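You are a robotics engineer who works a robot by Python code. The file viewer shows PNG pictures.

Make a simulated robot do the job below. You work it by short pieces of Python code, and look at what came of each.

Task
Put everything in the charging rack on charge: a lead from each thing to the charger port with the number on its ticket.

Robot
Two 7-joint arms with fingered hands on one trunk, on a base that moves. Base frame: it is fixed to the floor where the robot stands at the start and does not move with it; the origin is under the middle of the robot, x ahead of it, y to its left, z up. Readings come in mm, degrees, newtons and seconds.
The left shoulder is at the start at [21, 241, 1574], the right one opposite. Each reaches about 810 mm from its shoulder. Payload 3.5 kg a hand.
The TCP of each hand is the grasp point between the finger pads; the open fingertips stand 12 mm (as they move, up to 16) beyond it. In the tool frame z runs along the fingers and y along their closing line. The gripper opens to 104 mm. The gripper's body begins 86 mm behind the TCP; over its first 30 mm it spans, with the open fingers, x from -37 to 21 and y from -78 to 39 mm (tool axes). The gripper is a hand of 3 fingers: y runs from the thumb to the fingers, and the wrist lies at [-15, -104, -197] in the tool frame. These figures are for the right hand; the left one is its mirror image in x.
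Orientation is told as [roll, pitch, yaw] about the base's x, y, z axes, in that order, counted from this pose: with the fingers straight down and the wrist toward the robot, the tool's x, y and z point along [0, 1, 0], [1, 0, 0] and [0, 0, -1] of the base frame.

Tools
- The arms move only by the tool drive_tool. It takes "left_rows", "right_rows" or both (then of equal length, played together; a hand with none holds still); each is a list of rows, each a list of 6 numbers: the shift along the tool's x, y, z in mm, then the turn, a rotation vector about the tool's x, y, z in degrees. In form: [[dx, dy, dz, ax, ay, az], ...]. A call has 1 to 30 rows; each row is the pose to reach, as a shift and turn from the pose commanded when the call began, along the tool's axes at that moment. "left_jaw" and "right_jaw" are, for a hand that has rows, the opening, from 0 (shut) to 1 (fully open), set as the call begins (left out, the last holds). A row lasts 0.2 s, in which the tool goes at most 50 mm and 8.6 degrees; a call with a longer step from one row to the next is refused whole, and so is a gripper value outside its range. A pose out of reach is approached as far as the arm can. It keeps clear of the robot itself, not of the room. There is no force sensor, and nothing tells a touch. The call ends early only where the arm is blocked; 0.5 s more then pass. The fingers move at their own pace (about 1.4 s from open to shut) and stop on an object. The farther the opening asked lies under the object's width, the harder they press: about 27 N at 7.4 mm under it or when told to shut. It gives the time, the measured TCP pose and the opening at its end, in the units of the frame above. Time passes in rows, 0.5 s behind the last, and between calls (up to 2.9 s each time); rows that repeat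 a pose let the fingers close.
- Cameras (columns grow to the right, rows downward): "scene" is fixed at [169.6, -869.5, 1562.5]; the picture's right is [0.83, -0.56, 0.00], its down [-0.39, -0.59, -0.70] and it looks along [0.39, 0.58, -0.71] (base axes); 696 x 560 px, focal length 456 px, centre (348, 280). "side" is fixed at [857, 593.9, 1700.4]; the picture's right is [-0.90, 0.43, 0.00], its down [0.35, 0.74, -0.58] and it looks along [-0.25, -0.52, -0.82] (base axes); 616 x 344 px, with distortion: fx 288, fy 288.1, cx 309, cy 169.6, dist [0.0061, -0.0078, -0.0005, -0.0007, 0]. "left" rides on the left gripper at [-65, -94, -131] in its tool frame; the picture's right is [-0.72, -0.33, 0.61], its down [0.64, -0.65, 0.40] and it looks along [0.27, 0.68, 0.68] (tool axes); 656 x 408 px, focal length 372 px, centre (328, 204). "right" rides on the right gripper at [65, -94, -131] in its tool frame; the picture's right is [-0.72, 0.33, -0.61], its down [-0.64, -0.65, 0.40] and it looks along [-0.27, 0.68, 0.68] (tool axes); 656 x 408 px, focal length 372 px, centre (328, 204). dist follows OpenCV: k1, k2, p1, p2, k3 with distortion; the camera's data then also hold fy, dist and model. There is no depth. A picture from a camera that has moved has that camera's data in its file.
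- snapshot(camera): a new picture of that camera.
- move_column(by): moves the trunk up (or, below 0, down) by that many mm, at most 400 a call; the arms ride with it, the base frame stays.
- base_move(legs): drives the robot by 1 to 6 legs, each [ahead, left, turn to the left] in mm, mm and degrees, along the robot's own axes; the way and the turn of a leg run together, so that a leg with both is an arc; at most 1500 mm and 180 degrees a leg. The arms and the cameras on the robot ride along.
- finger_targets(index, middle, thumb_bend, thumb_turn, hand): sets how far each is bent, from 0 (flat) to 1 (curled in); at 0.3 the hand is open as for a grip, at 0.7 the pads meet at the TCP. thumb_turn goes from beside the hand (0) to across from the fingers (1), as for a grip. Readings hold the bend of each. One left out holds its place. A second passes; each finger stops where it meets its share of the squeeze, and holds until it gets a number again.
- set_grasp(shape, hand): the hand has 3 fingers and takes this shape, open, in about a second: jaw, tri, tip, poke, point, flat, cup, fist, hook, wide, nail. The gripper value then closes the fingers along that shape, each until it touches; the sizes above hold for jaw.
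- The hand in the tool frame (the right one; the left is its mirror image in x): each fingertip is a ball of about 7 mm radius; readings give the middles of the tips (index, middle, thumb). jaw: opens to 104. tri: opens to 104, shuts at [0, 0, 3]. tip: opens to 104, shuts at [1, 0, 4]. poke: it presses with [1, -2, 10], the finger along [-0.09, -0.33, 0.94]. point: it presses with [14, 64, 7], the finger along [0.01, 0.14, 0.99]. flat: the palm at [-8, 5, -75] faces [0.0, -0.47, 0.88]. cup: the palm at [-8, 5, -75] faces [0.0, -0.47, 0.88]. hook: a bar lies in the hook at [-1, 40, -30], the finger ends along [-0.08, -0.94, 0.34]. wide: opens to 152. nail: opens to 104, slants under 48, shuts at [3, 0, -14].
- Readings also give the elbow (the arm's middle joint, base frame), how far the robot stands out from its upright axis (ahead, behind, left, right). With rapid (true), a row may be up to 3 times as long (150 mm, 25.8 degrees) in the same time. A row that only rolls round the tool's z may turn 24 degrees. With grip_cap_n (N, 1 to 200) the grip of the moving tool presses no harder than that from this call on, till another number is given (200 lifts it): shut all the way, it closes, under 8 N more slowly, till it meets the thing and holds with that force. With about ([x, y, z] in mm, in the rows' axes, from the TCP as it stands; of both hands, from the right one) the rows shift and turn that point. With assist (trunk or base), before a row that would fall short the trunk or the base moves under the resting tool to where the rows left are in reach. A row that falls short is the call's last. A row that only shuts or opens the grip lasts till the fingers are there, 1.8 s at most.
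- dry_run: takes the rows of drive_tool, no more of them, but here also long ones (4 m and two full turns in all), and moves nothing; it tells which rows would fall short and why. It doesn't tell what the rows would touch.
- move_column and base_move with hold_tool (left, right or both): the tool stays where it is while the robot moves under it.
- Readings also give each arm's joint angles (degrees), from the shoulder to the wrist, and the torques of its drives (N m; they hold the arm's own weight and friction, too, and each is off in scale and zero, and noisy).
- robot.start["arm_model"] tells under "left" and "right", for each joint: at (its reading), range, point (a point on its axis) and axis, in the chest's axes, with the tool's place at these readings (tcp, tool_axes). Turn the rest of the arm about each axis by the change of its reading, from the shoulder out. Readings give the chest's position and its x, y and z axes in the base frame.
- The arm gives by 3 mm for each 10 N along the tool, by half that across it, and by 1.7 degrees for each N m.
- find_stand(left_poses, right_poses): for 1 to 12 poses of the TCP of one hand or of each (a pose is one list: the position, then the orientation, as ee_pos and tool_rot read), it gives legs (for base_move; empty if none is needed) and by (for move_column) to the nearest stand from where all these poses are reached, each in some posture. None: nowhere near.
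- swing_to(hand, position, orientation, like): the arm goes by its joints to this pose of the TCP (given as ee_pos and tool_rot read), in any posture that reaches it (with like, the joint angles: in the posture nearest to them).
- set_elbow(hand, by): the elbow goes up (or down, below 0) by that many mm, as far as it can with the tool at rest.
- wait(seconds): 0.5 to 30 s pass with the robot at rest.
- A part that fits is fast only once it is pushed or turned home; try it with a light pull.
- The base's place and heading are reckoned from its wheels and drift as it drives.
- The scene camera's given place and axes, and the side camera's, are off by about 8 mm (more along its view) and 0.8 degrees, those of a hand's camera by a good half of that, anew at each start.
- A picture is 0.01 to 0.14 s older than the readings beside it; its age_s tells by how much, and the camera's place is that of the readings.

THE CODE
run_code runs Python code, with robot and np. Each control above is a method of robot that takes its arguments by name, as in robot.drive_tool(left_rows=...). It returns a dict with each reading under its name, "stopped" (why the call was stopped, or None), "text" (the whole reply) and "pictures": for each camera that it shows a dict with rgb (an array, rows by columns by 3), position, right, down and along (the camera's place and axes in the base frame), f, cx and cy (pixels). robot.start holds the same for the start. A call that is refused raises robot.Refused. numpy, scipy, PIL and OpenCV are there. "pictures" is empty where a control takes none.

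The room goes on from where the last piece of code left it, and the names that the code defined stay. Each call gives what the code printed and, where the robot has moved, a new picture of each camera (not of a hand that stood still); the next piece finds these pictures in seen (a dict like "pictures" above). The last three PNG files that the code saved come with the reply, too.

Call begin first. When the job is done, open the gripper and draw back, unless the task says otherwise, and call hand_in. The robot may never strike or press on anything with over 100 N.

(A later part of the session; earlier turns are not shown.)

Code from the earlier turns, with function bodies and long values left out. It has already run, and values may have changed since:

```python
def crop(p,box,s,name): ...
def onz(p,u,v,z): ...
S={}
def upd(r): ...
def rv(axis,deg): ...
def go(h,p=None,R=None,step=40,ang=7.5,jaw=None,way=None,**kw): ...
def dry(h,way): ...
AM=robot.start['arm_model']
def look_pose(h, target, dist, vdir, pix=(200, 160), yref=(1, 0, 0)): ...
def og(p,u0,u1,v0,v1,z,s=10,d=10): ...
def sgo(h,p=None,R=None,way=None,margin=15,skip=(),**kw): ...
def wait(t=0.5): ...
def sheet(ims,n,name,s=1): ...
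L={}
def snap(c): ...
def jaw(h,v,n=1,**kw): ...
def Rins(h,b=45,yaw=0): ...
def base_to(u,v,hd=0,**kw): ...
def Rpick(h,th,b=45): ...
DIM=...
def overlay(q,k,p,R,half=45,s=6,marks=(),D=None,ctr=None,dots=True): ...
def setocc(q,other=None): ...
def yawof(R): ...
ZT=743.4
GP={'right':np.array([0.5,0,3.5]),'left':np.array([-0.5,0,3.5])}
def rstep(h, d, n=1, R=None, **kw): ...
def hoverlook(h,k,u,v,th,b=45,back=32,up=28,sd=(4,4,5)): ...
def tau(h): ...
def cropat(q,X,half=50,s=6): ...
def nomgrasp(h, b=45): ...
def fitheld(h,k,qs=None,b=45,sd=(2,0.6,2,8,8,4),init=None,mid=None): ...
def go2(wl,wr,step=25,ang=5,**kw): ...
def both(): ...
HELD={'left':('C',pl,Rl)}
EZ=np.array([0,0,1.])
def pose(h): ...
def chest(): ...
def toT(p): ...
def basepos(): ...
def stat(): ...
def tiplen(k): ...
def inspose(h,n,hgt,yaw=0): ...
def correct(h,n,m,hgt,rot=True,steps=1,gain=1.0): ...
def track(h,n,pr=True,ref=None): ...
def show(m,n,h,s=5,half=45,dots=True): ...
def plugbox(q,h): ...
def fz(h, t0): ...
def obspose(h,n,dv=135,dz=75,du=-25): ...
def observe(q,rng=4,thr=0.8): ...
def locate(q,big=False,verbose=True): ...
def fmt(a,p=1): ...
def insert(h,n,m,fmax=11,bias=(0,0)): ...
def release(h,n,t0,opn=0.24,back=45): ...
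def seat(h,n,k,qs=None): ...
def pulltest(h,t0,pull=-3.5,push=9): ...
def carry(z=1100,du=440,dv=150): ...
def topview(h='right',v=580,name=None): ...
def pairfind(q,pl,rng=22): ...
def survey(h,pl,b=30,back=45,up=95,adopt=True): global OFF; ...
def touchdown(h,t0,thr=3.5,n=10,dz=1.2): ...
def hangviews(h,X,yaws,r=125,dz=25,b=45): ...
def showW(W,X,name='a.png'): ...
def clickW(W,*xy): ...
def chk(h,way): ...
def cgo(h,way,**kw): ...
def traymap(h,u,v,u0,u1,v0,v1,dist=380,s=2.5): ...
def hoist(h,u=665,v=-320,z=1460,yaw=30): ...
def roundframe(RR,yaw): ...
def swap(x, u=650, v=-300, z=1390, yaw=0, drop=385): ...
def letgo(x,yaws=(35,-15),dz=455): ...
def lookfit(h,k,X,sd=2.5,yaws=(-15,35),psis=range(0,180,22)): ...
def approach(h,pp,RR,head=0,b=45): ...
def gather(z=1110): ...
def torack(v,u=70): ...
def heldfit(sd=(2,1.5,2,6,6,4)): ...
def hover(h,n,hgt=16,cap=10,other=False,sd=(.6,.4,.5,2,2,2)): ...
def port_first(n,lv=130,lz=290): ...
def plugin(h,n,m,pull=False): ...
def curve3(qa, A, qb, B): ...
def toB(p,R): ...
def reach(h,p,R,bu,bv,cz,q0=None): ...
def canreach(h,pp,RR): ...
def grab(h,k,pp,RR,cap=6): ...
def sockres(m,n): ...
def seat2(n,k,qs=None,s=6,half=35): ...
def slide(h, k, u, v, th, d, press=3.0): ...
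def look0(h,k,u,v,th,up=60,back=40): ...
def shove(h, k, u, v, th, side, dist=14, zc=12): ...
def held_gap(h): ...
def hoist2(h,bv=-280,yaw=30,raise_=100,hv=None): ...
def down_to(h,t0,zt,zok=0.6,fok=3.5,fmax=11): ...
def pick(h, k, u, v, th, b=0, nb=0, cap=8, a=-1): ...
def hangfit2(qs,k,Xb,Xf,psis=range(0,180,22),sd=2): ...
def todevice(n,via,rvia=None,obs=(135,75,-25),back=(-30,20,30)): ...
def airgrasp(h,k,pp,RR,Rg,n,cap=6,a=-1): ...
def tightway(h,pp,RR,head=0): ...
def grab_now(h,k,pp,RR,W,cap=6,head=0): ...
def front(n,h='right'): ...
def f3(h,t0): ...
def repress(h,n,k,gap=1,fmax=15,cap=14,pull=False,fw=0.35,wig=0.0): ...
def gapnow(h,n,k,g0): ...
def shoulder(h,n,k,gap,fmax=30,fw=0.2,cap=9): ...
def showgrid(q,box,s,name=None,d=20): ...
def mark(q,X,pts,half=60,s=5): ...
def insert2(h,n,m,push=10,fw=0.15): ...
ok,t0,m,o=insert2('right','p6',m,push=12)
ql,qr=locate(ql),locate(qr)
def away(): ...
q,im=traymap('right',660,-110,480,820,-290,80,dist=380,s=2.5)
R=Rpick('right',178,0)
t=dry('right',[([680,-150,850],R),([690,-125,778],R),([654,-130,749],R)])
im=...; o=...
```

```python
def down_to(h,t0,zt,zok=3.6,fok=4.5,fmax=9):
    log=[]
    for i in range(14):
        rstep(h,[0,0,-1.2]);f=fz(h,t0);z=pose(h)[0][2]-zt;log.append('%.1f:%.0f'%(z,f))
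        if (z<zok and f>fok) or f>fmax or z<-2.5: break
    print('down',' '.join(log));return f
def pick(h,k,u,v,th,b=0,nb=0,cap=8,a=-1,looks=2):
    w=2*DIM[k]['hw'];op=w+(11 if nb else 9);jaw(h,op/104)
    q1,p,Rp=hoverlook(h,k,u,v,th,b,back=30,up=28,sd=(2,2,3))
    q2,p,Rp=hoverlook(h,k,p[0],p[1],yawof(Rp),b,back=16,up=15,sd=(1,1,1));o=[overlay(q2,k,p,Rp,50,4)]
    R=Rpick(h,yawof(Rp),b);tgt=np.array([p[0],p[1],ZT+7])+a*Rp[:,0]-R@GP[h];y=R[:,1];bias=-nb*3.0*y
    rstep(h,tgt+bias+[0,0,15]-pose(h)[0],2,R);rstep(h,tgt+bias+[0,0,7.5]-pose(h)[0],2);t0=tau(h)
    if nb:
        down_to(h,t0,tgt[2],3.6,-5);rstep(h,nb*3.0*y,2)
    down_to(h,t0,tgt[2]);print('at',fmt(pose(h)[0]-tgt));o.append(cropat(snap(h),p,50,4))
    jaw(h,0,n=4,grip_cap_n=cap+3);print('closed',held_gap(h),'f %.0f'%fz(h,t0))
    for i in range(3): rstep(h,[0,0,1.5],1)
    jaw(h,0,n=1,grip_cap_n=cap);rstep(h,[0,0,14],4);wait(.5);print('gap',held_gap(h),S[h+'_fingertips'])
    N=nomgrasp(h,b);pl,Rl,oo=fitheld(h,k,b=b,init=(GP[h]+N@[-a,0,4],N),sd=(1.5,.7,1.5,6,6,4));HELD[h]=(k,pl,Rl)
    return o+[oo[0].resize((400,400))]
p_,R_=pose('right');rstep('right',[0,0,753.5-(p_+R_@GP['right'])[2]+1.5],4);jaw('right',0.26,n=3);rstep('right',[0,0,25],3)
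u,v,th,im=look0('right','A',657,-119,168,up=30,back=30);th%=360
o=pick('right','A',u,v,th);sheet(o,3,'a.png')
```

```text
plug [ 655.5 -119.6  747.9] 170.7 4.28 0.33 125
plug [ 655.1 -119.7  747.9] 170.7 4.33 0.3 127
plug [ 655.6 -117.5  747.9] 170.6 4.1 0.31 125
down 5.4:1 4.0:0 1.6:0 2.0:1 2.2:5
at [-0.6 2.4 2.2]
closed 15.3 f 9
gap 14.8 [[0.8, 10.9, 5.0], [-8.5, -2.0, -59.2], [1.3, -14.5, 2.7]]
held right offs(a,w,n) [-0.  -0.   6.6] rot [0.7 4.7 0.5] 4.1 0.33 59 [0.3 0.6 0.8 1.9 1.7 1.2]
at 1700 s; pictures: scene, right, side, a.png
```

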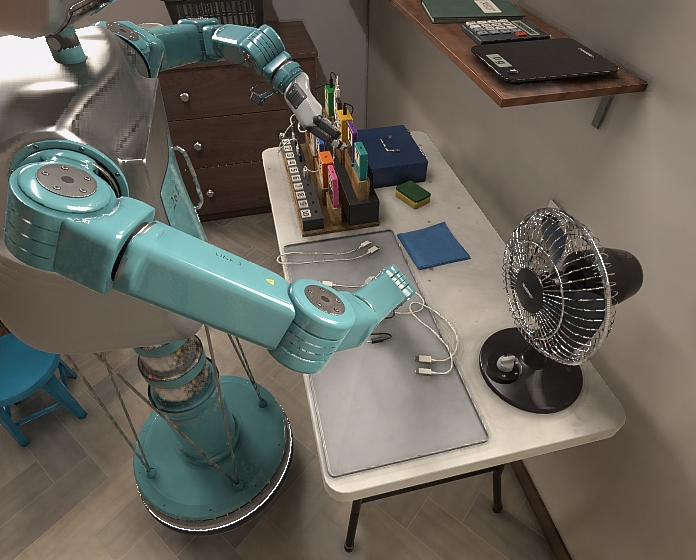

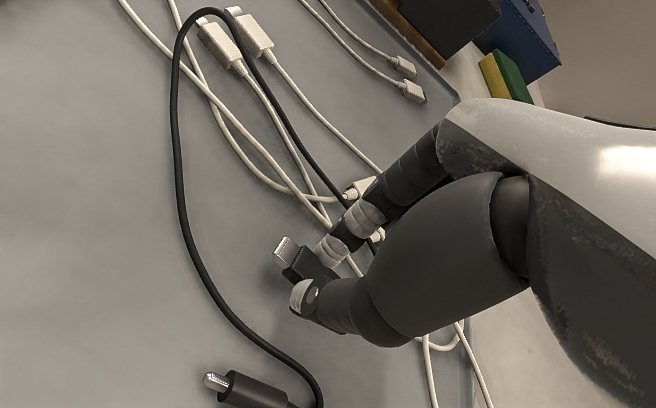

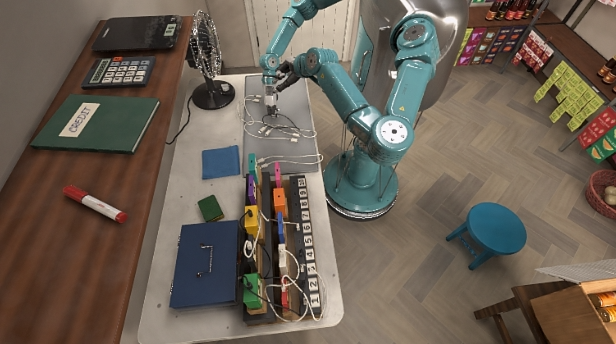

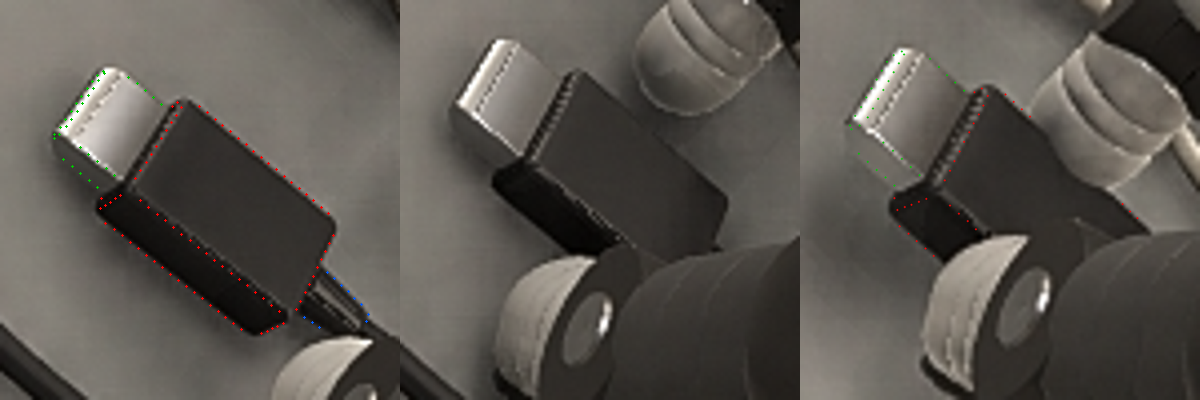

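```python
def repinch(h,k,press=13,cap=8,a=-1):
    p_,R_=pose(h);z=(p_+R_@GP[h])[2];t0=tau(h);rstep(h,[0,0,757-z],4);w=2*DIM[k]['hw'];jaw(h,(w+5)/104,n=3);t0=tau(h)
    down_to(h,t0,ZT+7+3.5,-9,99,press);o=[cropat(snap(h),pose(h)[0]+R_@GP[h],50,4)]
    jaw(h,0,n=4,grip_cap_n=cap+6);print('closed',held_gap(h),'f %.0f'%fz(h,t0),S[h+'_fingertips']);o.append(cropat(snap(h),pose(h)[0]+R_@GP[h],50,4))
    rstep(h,[0,0,7],1);jaw(h,0,n=1,grip_cap_n=cap);rstep(h,[0,0,14],3);wait(.5);print('gap',held_gap(h),S[h+'_fingertips'])
    N=nomgrasp(h,0);pl,Rl,oo=fitheld(h,k,b=0,init=(GP[h]+N@[-a,0,4],N),sd=(1.5,.7,1.5,6,6,4));HELD[h]=(k,pl,Rl)
    return o+[cropat(snap(h),pose(h)[0]+R_@GP[h],50,4)]
o=[cropat(snap('right'),pose('right')[0]+pose('right')[1]@GP['right'],50,4)]
o+=repinch('right','A');sheet(o,4,'a.png')
```

```text
down 5.8:-0 4.3:-0 3.1:-0 2.0:1 1.9:3 2.4:5 2.2:7 3.5:11 2.2:13 2.1:15
closed 14.3 f 11 [[0.8, 11.2, 3.1], [-8.0, -3.8, -55.9], [1.2, -13.7, 2.3]]
gap 16.3 [[1.3, 12.9, 3.8], [-8.2, -2.1, -58.7], [-1.4, -14.0, 2.4]]
held right offs(a,w,n) [-0.1  1.   5.6] rot [ 1.6 -2.5  0.2] 4.0 0.4 73 [0.4 0.6 0.9 1.7 1.2 0.9]
at 1713 s; pictures: scene, right, side, a.png
```

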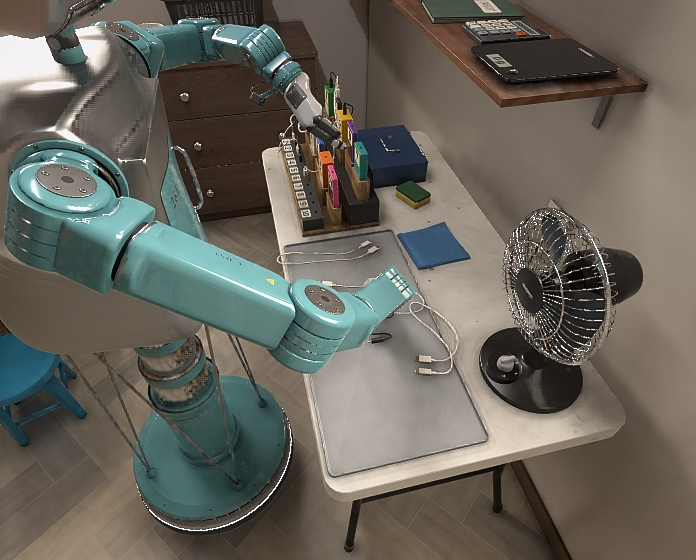

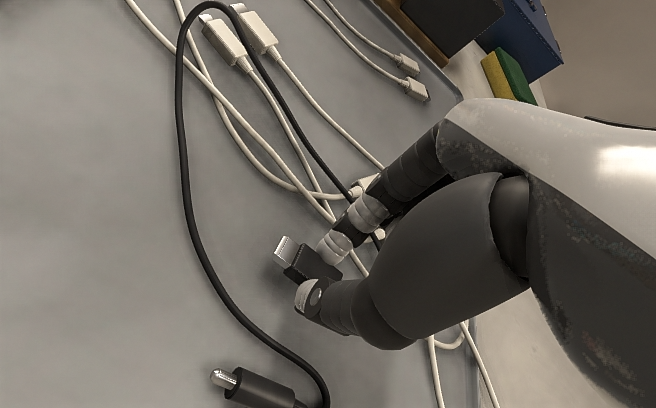

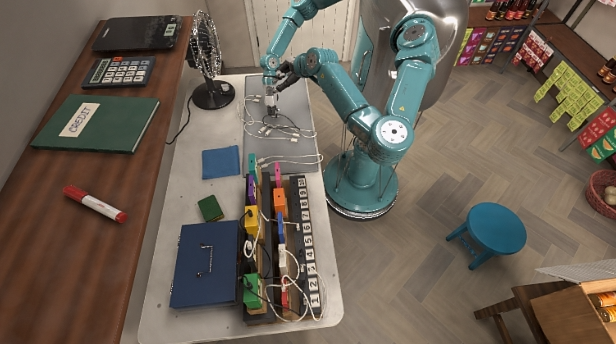

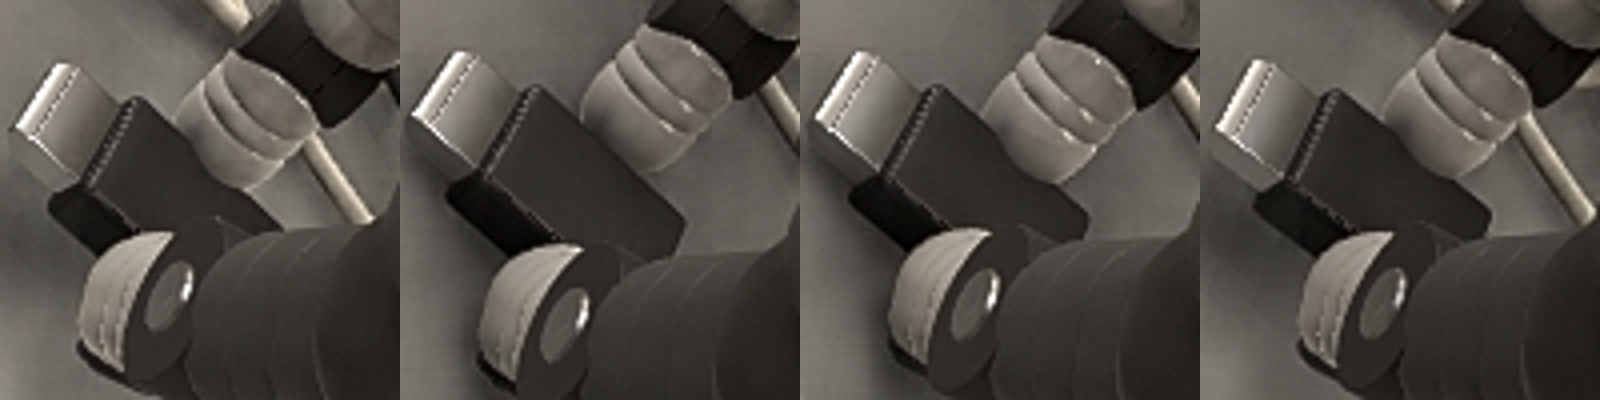

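```python
X=hoist2('right',-250,hv=-80,raise_=0);print(X)
if held_gap('right')>7:
    X=X+[0,0,15];W=hangviews('left',X,(10,-35));showW(W,X);print(held_gap('right'))
```

```text
gap 15.2
gap 15.2
[ 664.1 -274.8  937.9]
14.4
at 1734 s; pictures: scene, right, left, side, a.png
```

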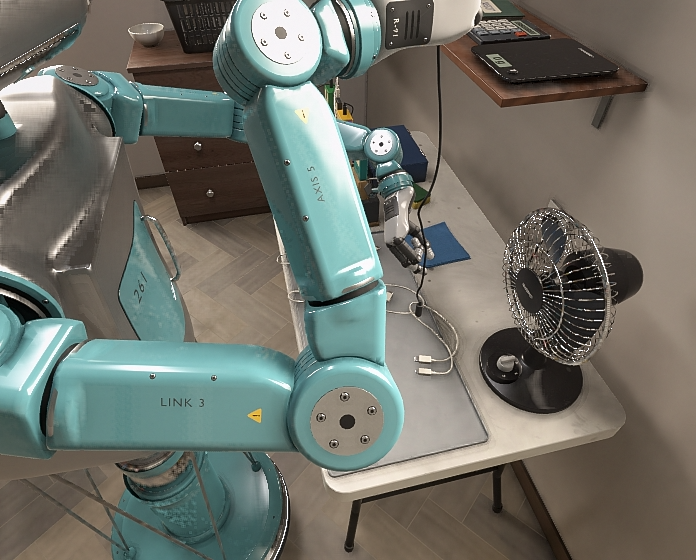

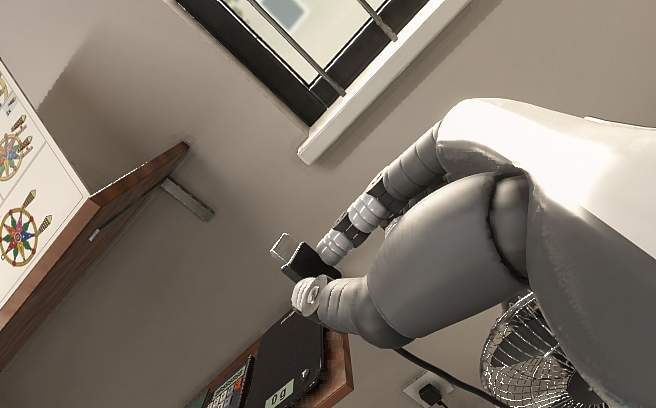

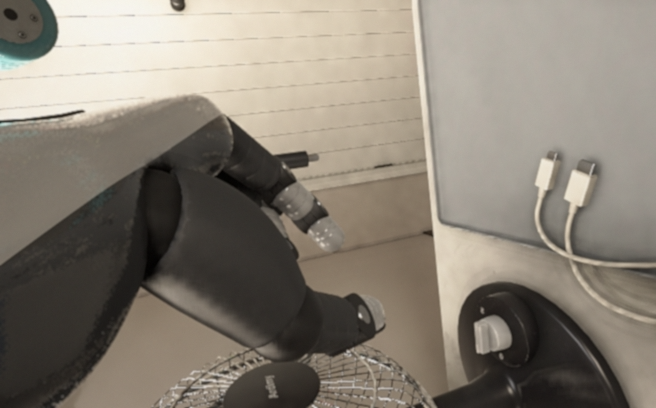

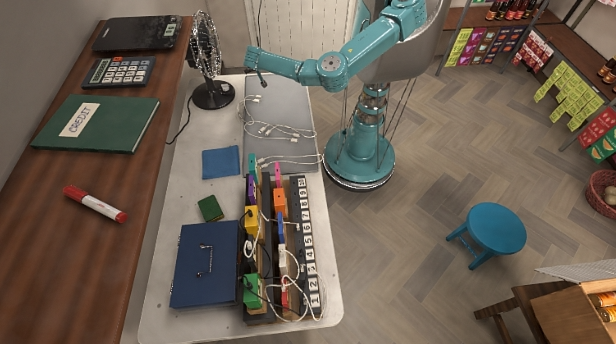

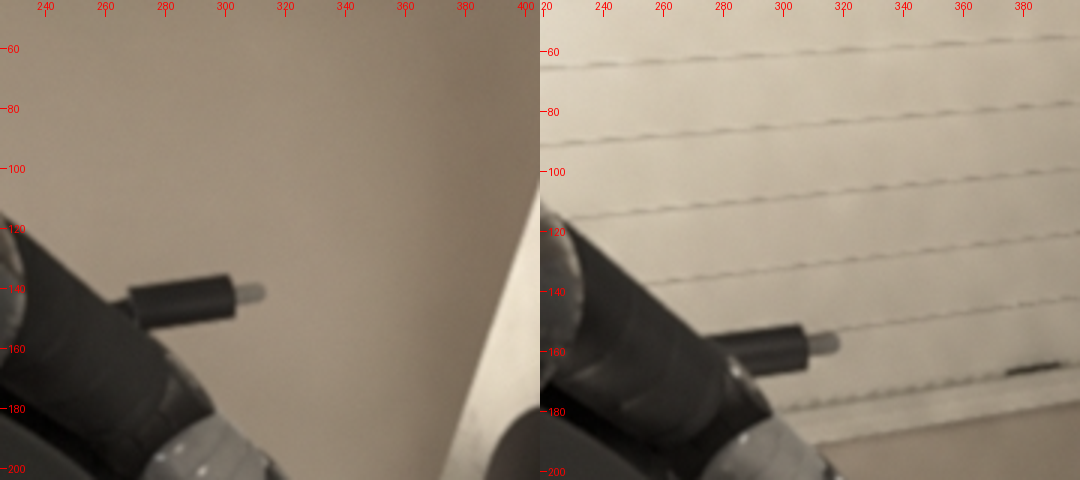

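```python
Xb,e1=clickW(W,(133,308),(706,358));Xf,e2=clickW(W,(233,296),(806,347));print(Xb,Xf,e1,e2)
pp,RR=hangfit2(W,'R',Xb,Xf);o=[overlay(q,'R',pp,RR,45,4) for q in W]
def grab_now(h,k,pp,RR,cap=6,head=0,a=-2):
    way,Rg,n,Pg=tightway(h,pp,RR,head);chk(h,way+[(Pg,Rg)]);jaw(h,(2*DIM[k]['hw']+15)/104);sgo(h,way=way,step=20,ang=6)
    return airgrasp(h,k,pp,RR,Rg,n,cap=cap,a=a)
o+=grab_now('left','R',pp,roundframe(RR,-10),cap=5);sheet(o,4,'b.png')
if held_gap('left')>10:
    swap('right',u=665,v=-270,yaw=0);print(held_gap('left'),held_gap('right'))
    W,X=letgo('right',dz=435);print(X,held_gap('left'))
```

```text
[ 687.9 -282.6  981.7] [ 688.6 -283.3  956.6] [1.8, 1.8] [1.2, 1.2]
hang [ 688.4 -282.9  971.5] axis [-0.0, -0.02, -1.0] psi 0.7 [(0, 4.65)] 0.27 [0.1 0.3 0.3 2.5 1.3 1.1]
go err left 4.4 0.2
go err left 3.6 0.0
moved [0.3 2.1 1.1] off [0.7 2.2 0.9] 1.06 0.53
gap 10.3 [[-1.3, 8.1, 4.5], [9.4, -3.3, -56.8], [1.6, -12.8, 3.4]]
0.0 0.0
-0.2 -1.6
[ 676.3 -289.8  954.1] -0.2
at 1770 s; pictures: scene, right, left, side, b.png, a.png
```

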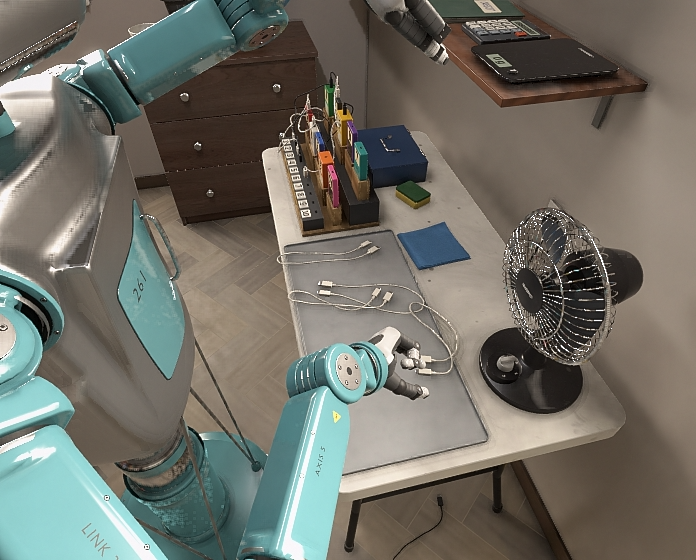

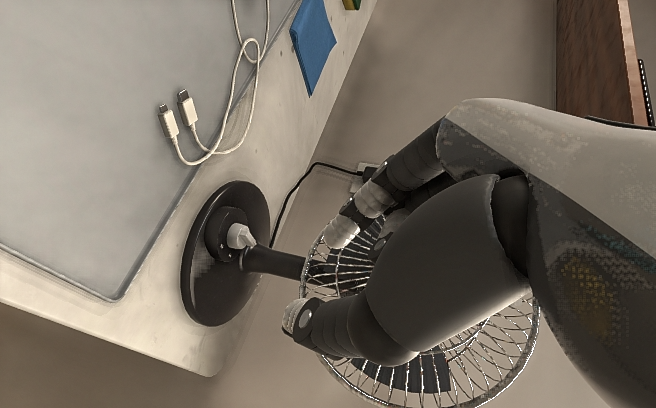

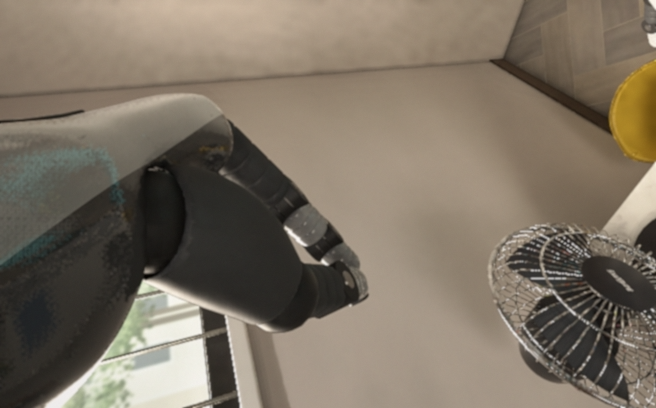

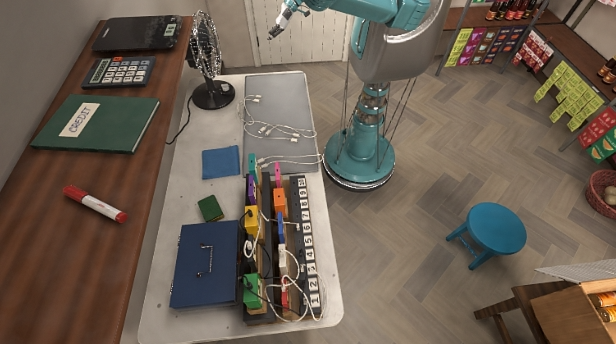

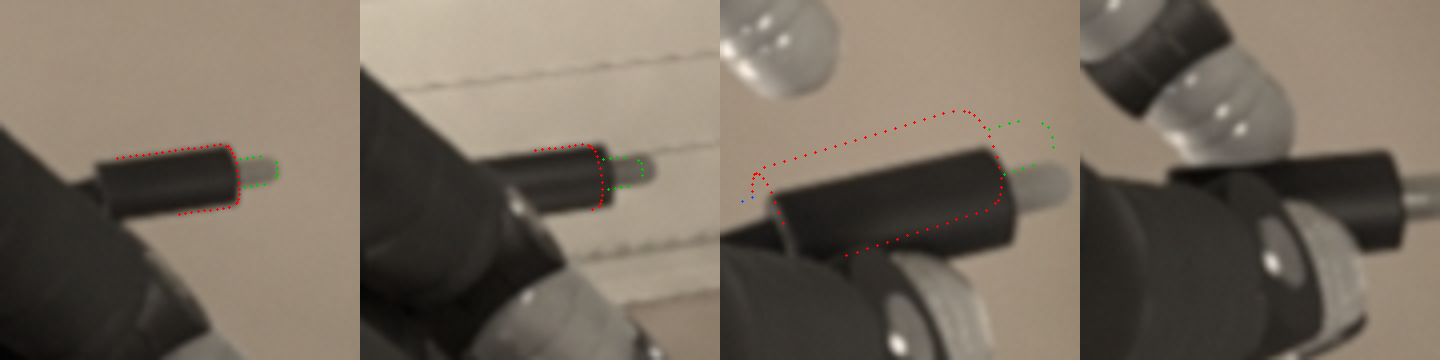

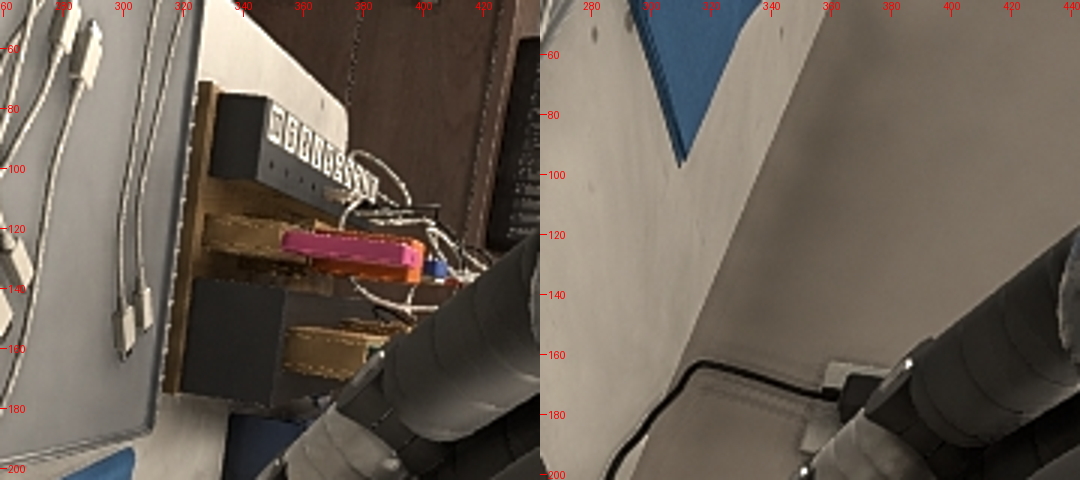

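```python
qs_=snap('scene');crop(qs_,(320,440,560,560),4,'a.png')
for px in[(440,502),(441,520),(415,540),(393,558),(349,548),(497,510)]: print(px,onz(qs_,*px,4).round())
print(robot.start['text'][:3000])
for h,th in(('right',90),('left',-90)):
    print(h,robot.find_stand(**{h+'_poses':[toB([760,-440,10],Rpick(h,th,0))]})['text'])
```

```text
(440, 502) [ 874. -311.    4.]
(441, 520) [ 857. -363.    4.]
(415, 540) [ 759. -398.    4.]
(393, 558) [ 678. -429.    4.]
(349, 548) [ 556. -373.    4.]
(497, 510) [1043. -376.    4.]
time: 0.0
left_ee_pos: [279.8, -51.3, 1099.6]
left_tool_rot: [0.1, 0.0, 0.0]
left_opening: 103.7
left_shape: jaw
left_bend: [0.3, 0.3, 0.3, 0.97]
left_fingertips: [[-6.8, 58.5, 3.2], [10.8, 59.3, 4.1], [-0.4, -59.2, 1.6]]
left_joint angles: [9.2, 2.5, -69.4, 99.4, -25.1, -87.0, 68.6]
left_joint torques: [5.03, -5.38, 0.95, 4.74, -0.47, 0.3, 0.02]
left_elbow: [78.1, 226.5, 1274.8]
right_ee_pos: [336.5, -347.5, 1077.7]
right_tool_rot: [0.0, 0.0, 0.0]
right_opening: 103.7
right_shape: jaw
right_bend: [0.3, 0.3, 0.3, 0.97]
right_fingertips: [[6.8, 57.7, 2.6], [-11.3, 59.0, 4.2], [-0.5, -58.4, 2.2]]
right_joint angles: [-19.7, 38.0, -6.1, 108.6, 19.7, -46.8, 22.2]
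right_joint torques: [2.14, 7.4, 4.19, 3.21, -0.11, 0.79, 0.07]
right_elbow: [-33.8, -422.6, 1336.6]
trunk travel left (down, up): [-668.0, 86.0]
robot x, y, heading: [-1.9, -1.0, -0.1]
stands out: [413.0, 240.0, 303.0, 496.0]
chest position: [1.1, 0.4, 1574.0]
chest axes: [[1.0, 0.0, -0.0016], [0.0, 1.0, 0.0], [0.0016, 0.0, 1.0]]
right legs: None
by: None
left legs: None
by: None
at 1770 s; pictures: scene, side, a.png
```

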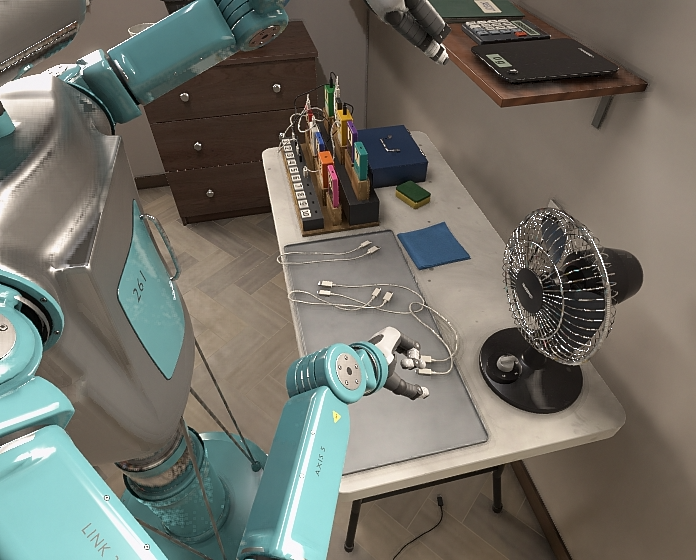

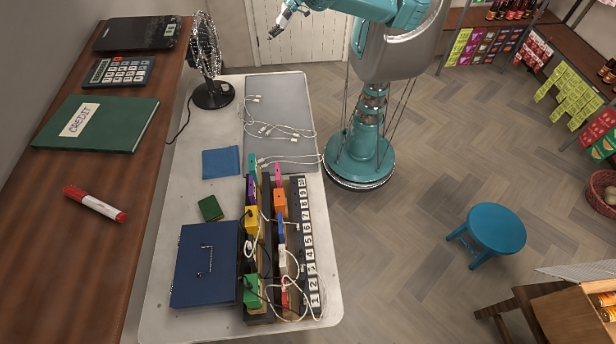

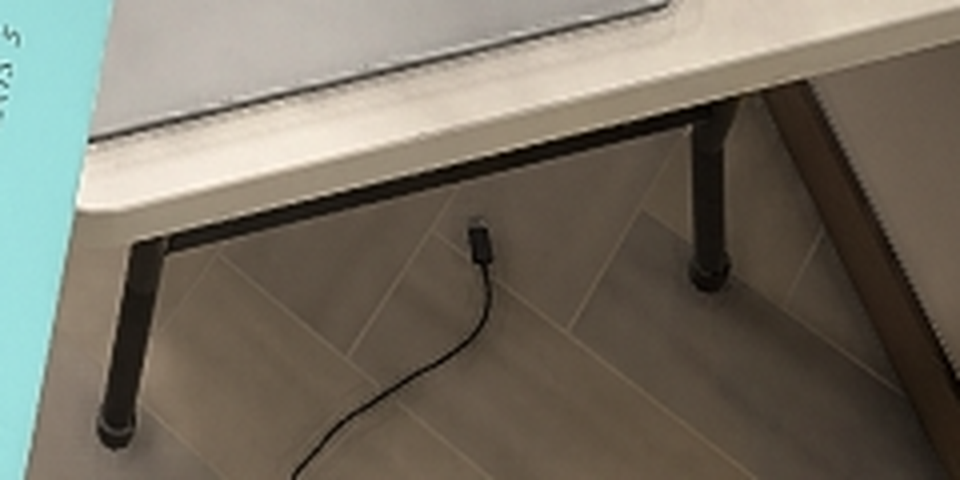

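```python
m_=AM['right']
for i in range(7): print(i,m_['point'][i],m_['axis'][i],m_['at'][i],m_['range'][i])
print(m_['tcp'],m_['tool_axes'],[k for k in m_])
P_=np.array(m_['point']);print('links',np.linalg.norm(np.diff(P_,axis=0),axis=1))
print(S['trunk travel left (down, up)'],chest())
for z in(40,60,80,100,130,160,200):
    res=[]
    for tilt in(0,15,28,40):
        R=rv([0,1,0],tilt)@Rpick('right',90,0)
        r=robot.find_stand(right_poses=[toB([450,-700,z],R)]);res.append((tilt,r['by'],r['legs']))
    print(z,res)
```

```text
0 [20.0, -173.5, 0.0] [0.0, -1.0, 0.0] -19.68 [-66.0, 170.0]
1 [20.0, -240.5, 0.0] [-0.9416, 0.0, 0.3368] 37.99 [-23.0, 147.0]
2 [-4.0, -296.2, -67.1] [-0.2654, -0.6156, -0.742] -6.14 [-147.0, 147.0]
3 [-33.8, -423.8, -235.2] [0.3068, -0.7836, 0.5403] 108.59 [2.0, 144.0]
4 [52.1, -415.1, -271.5] [0.9509, 0.2761, -0.1395] 19.74 [-164.0, 164.0]
5 [232.1, -362.9, -297.9] [0.3023, -0.9255, 0.2283] -46.78 [-115.0, 115.0]
6 [265.3, -362.9, -341.8] [0.603, 0.0002, -0.7977] 22.2 [-172.0, 172.0]
[336.8, -347.8, -495.0] [[-0.001, 1.0, -0.0005], [1.0, 0.001, 0.0015], [0.0015, -0.0005, -1.0]] ['at', 'range', 'point', 'axis', 'slides', 'tcp', 'tool_axes']
links [ 67.   90.4 213.1  93.7 189.3  55. ]
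[-359.0, 395.0] (array([ 182.7, -256.8, 1265.6]), array([[ 1. , -0. ,  0.1],
       [ 0. ,  1. ,  0. ],
       [-0.1,  0. ,  1. ]]))
40 [(0, None, None), (15, None, None), (28, None, None), (40, None, None)]
60 [(0, None, None), (15, None, None), (28, None, None), (40, None, None)]
80 [(0, None, None), (15, None, None), (28, None, None), (40, None, None)]
100 [(0, None, None), (15, None, None), (28, None, None), (40, None, None)]
130 [(0, None, None), (15, None, None), (28, None, None), (40, None, None)]
160 [(0, None, None), (15, None, None), (28, None, None), (40, None, None)]
200 [(0, None, None), (15, -300.0, [[75.0, -150.0, 0.0]]), (28, -300.0, [[75.0, -150.0, 0.0]]), (40, -300.0, [[75.0, -225.0, 0.0]])]
at 1770 s; pictures: scene, side
```

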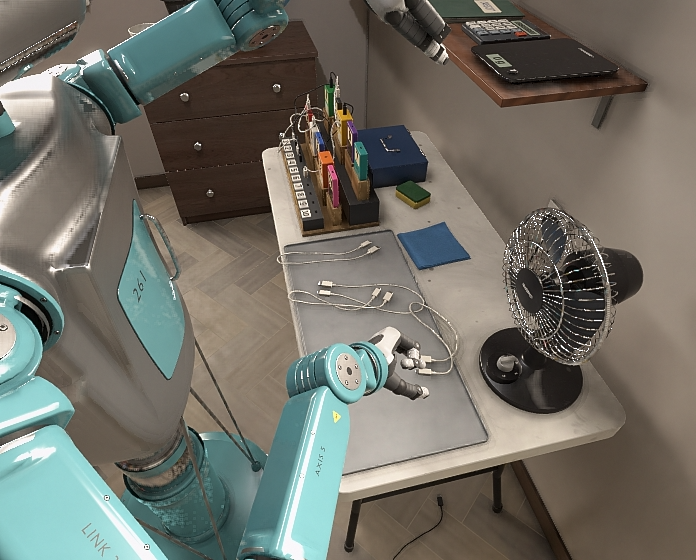

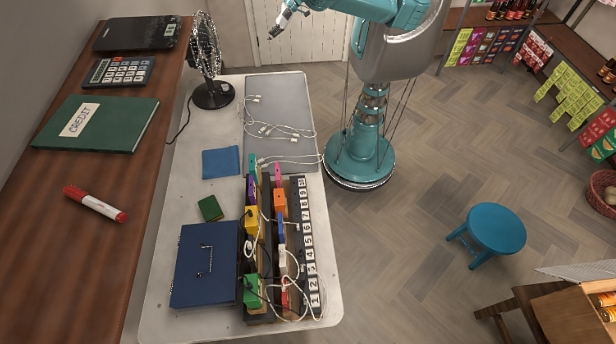

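```python
a,b=carry(1100,460,150)
cgo('right',[([660,-450,1010],Rins('right')),b],step=30)
cgo('left',[([650,-180,1250],Rins('left')),a],step=30)
p,R=look_pose('right',[640,-480,0],1050,[0.12,0.22,-1],(170,190),(1,0.4,0));print(p,dry('right',[(p,R)]))
cgo('right',[(p,R)]);wait(.5);qf=setocc(snap('right'));og(qf,350,950,-800,-250,4,1.6,50).save('a.png')
```

```text
[ 577.7 -731.5  860.5] every row is in reach
right fingertips at the last pose, as now bent (base frame): [[224.0, -891.0, 848.0], [216.0, -905.0, 904.0], [179.0, -892.0, 866.0]]
at 1778 s; pictures: scene, right, left, side, a.png
```

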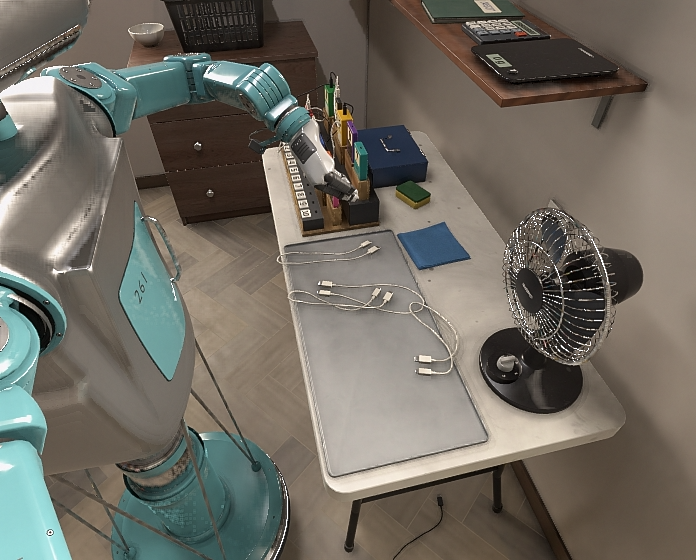

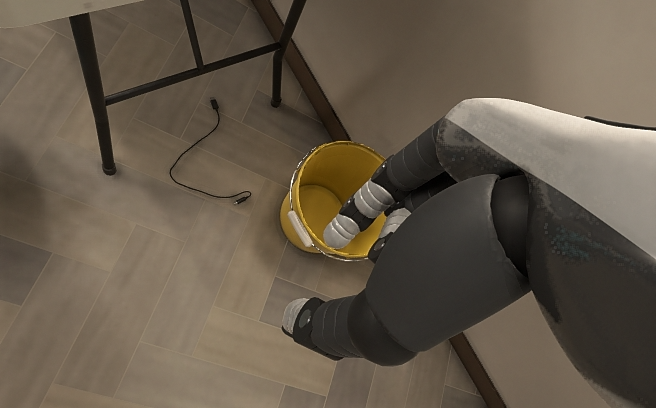

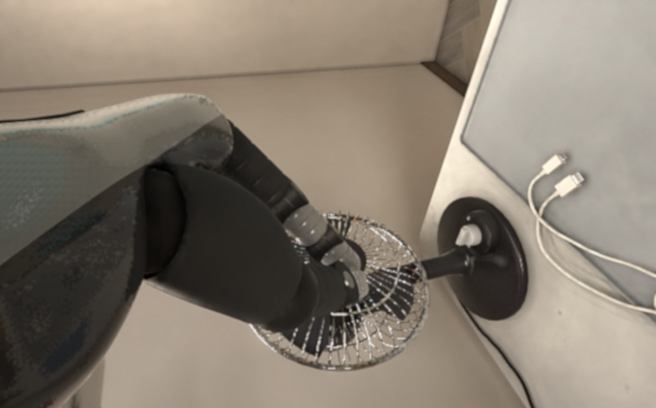

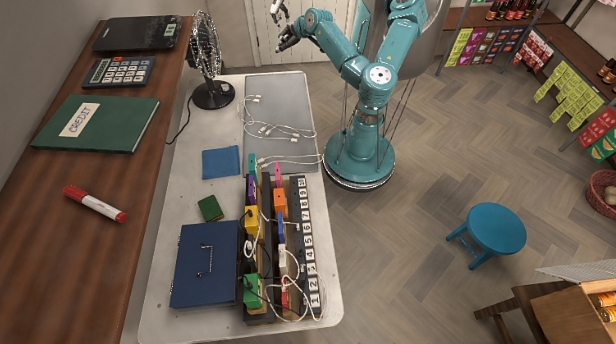

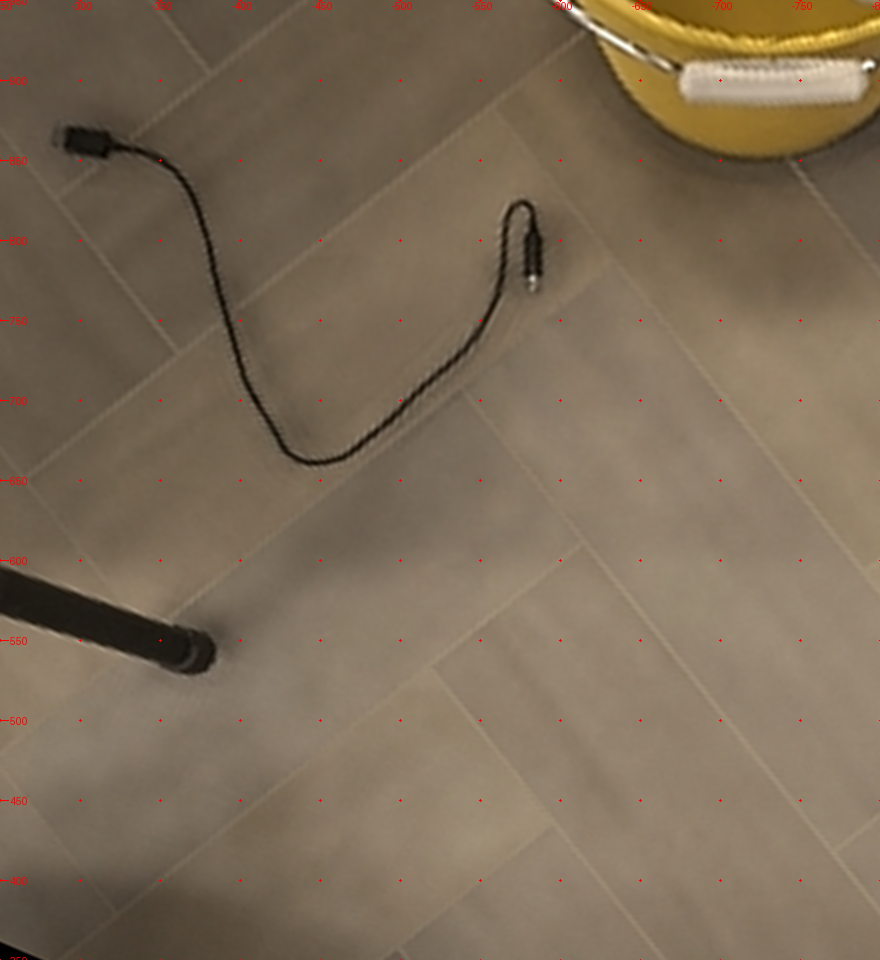

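```python
cgo('right',[([620,-520,1020],Rpick('right',130,10)),carry(1100,460,150)[1]],step=35)
base_to(200,-130)
q,im=traymap('right',700,-150,480,860,-330,120,dist=420,s=2.2);im.save('a.png')
```

```text
go err right 4.8 0.2
at 1787 s; pictures: scene, right, left, side, a.png
```

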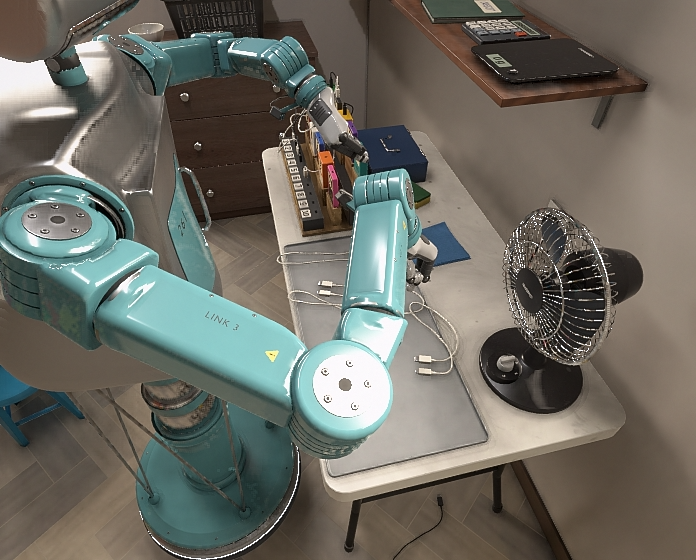

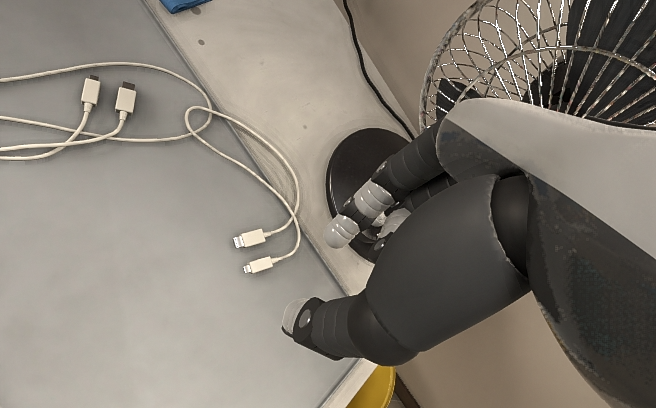

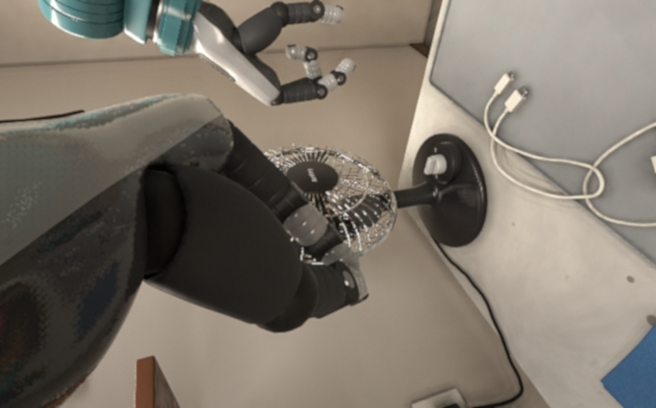

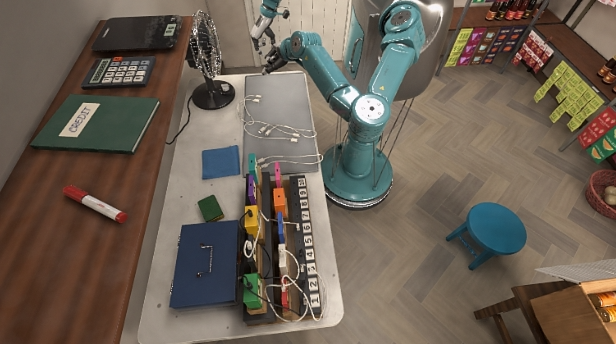

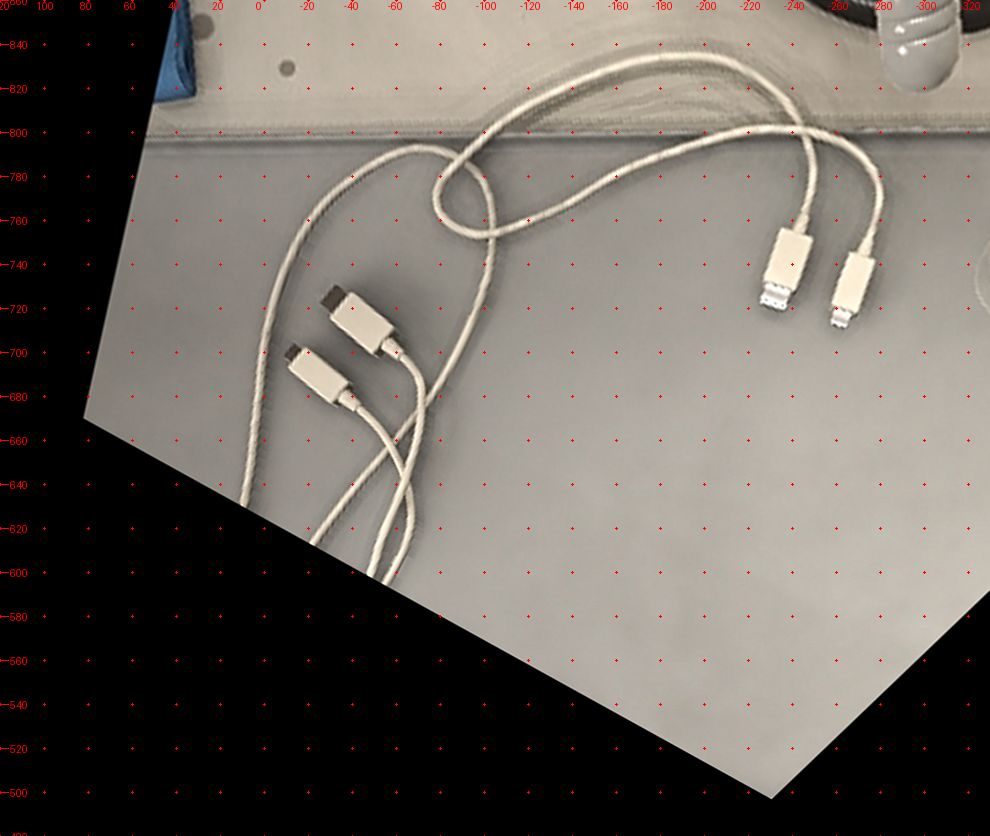

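```python
def pick(h,k,u,v,th,b=0,nb=0,cap=8,a=-1,press=12):
    w=2*DIM[k]['hw'];op=w+(11 if nb else 9);jaw(h,op/104)
    q1,p,Rp=hoverlook(h,k,u,v,th,b,back=30,up=28,sd=(2,2,3))
    q2,p,Rp=hoverlook(h,k,p[0],p[1],yawof(Rp),b,back=16,up=15,sd=(1,1,1));o=[overlay(q2,k,p,Rp,50,4)]
    R=Rpick(h,yawof(Rp),b);tgt=np.array([p[0],p[1],ZT+7])+a*Rp[:,0]-R@GP[h];y=R[:,1];bias=-nb*3.0*y
    rstep(h,tgt+bias+[0,0,15]-pose(h)[0],2,R);rstep(h,tgt+bias+[0,0,7.5]-pose(h)[0],2);t0=tau(h)
    if nb:
        down_to(h,t0,tgt[2],4.5,-5);e=(tgt-pose(h)[0])@y;rstep(h,e*y,2);jaw(h,(w+6)/104,n=2)
    down_to(h,t0,tgt[2],-9,99,press);print('at',fmt(pose(h)[0]-tgt));o.append(cropat(snap(h),p,50,4))
    jaw(h,0,n=4,grip_cap_n=cap+6);rstep(h,[0,0,7],1);jaw(h,0,n=1,grip_cap_n=cap);rstep(h,[0,0,14],3);wait(.5);print('gap',held_gap(h),S[h+'_fingertips'])
    N=nomgrasp(h,b);pl,Rl,oo=fitheld(h,k,b=b,init=(GP[h]+N@[-a,0,4],N),sd=(1.5,.7,1.5,6,6,4));HELD[h]=(k,pl,Rl)
    return o+[oo[0].resize((400,400))]
go('right',pose('right')[0]+[0,0,40]);upd(robot.move_column(by=-80))
R=Rpick('right',162,0);t=dry('right',[([760,-245,850],R),([775,-247,778],R),([744,-237,749],R)]);print(t)
if 'every row' in t:
    u,v,th,im=look0('right','A',744,-237,162,up=35,back=32);th%=360
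    o=pick('right','A',u,v,th,nb=-1);sheet(o,3,'a.png')
```

```text
go err right 3.9 0.0
every row is in reach
right fingertips at the last pose, as now bent (base frame): [[576.0, -494.0, 742.0], [565.0, -520.0, 793.0], [543.0, -531.0, 744.0]]
go err right 3.9 0.2
plug [ 739.3 -238.1  747.9] 160.9 4.22 0.29 130
plug [ 739.3 -238.8  747.9] 161.1 4.19 0.25 139
plug [ 740.4 -237.4  747.9] 160.8 3.99 0.33 117
down 7.9:-0 6.3:-0 5.3:-1 4.4:-0
down 3.7:-0 3.5:-0 3.2:3 3.2:6 3.1:6 3.0:8 1.2:10 1.1:10 1.1:13
at [1.3 3.7 1.1]
gap 15.8 [[0.1, 13.5, 3.8], [-7.1, -2.2, -59.3], [-0.2, -12.9, 3.5]]
held right offs(a,w,n) [2.7 0.5 4.6] rot [3.  1.9 3.3] 3.81 0.41 68 [0.3 0.6 0.8 1.5 1.3 1.1]
at 1811 s; pictures: scene, right, left, side, a.png
```

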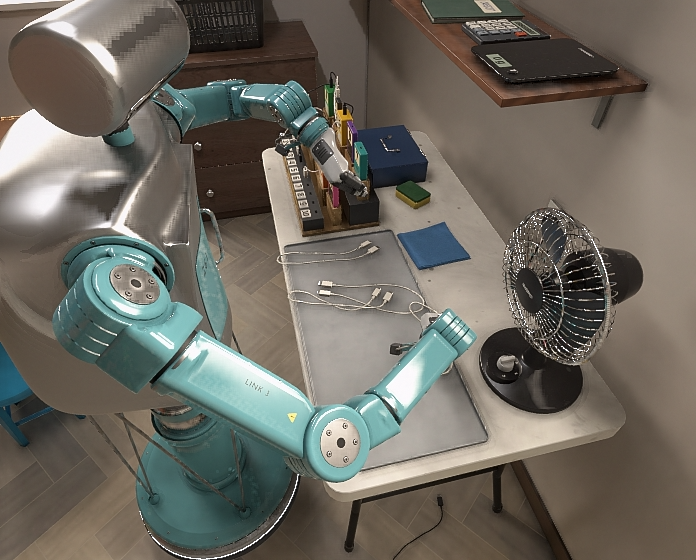

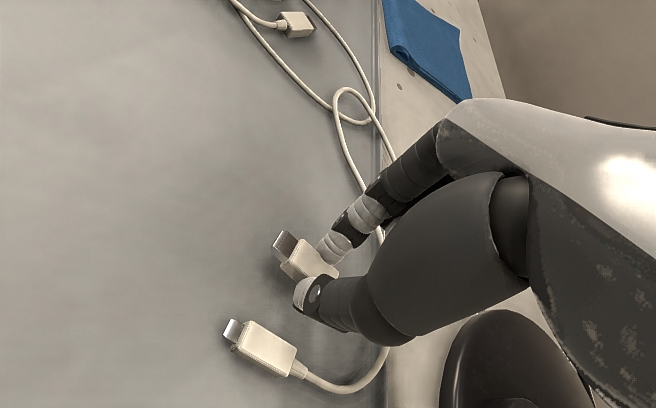

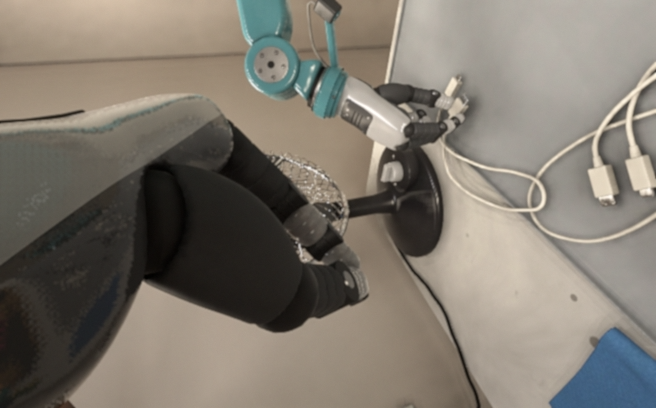

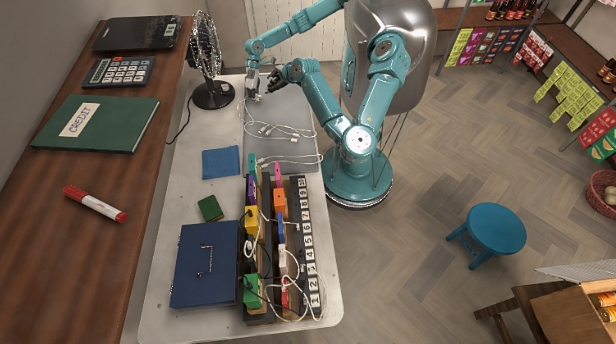

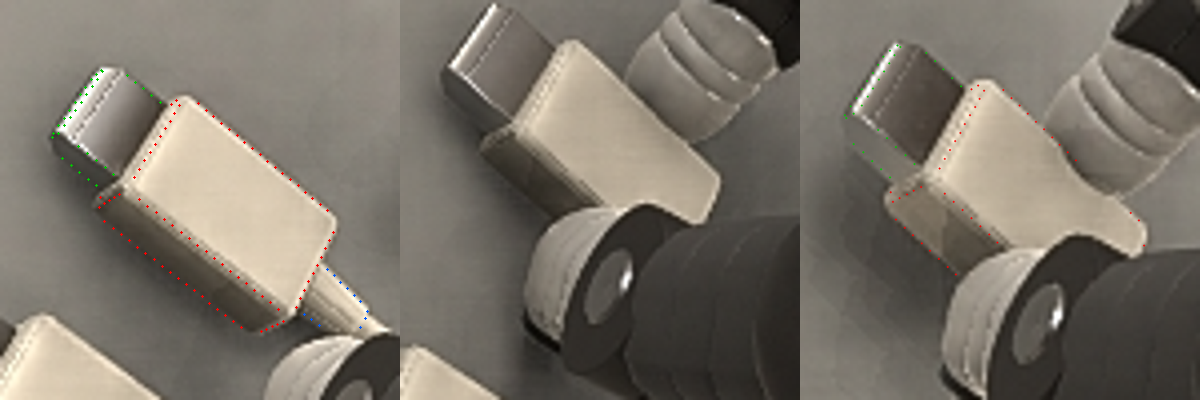

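```python
import inspect
X=hoist2('right',bv=-150,hv=-170,raise_=80);print(X,basepos(),chest())
W=hangviews('left',X+[0,0,15],(10,-35)); showW(W,X)
```

```text
go err right 3.4 0.3
gap 15.8
gap 15.5
[ 663.8 -185.1  938. ] (array([ 147.4, -150.3]), 0.2927543507574377) (array([ 178.3, -153. , 1264.7]), array([[ 1. , -0. ,  0.1],
       [ 0. ,  1. ,  0. ],
       [-0.1,  0. ,  1. ]]))
at 1832 s; pictures: scene, right, left, side, a.png
```

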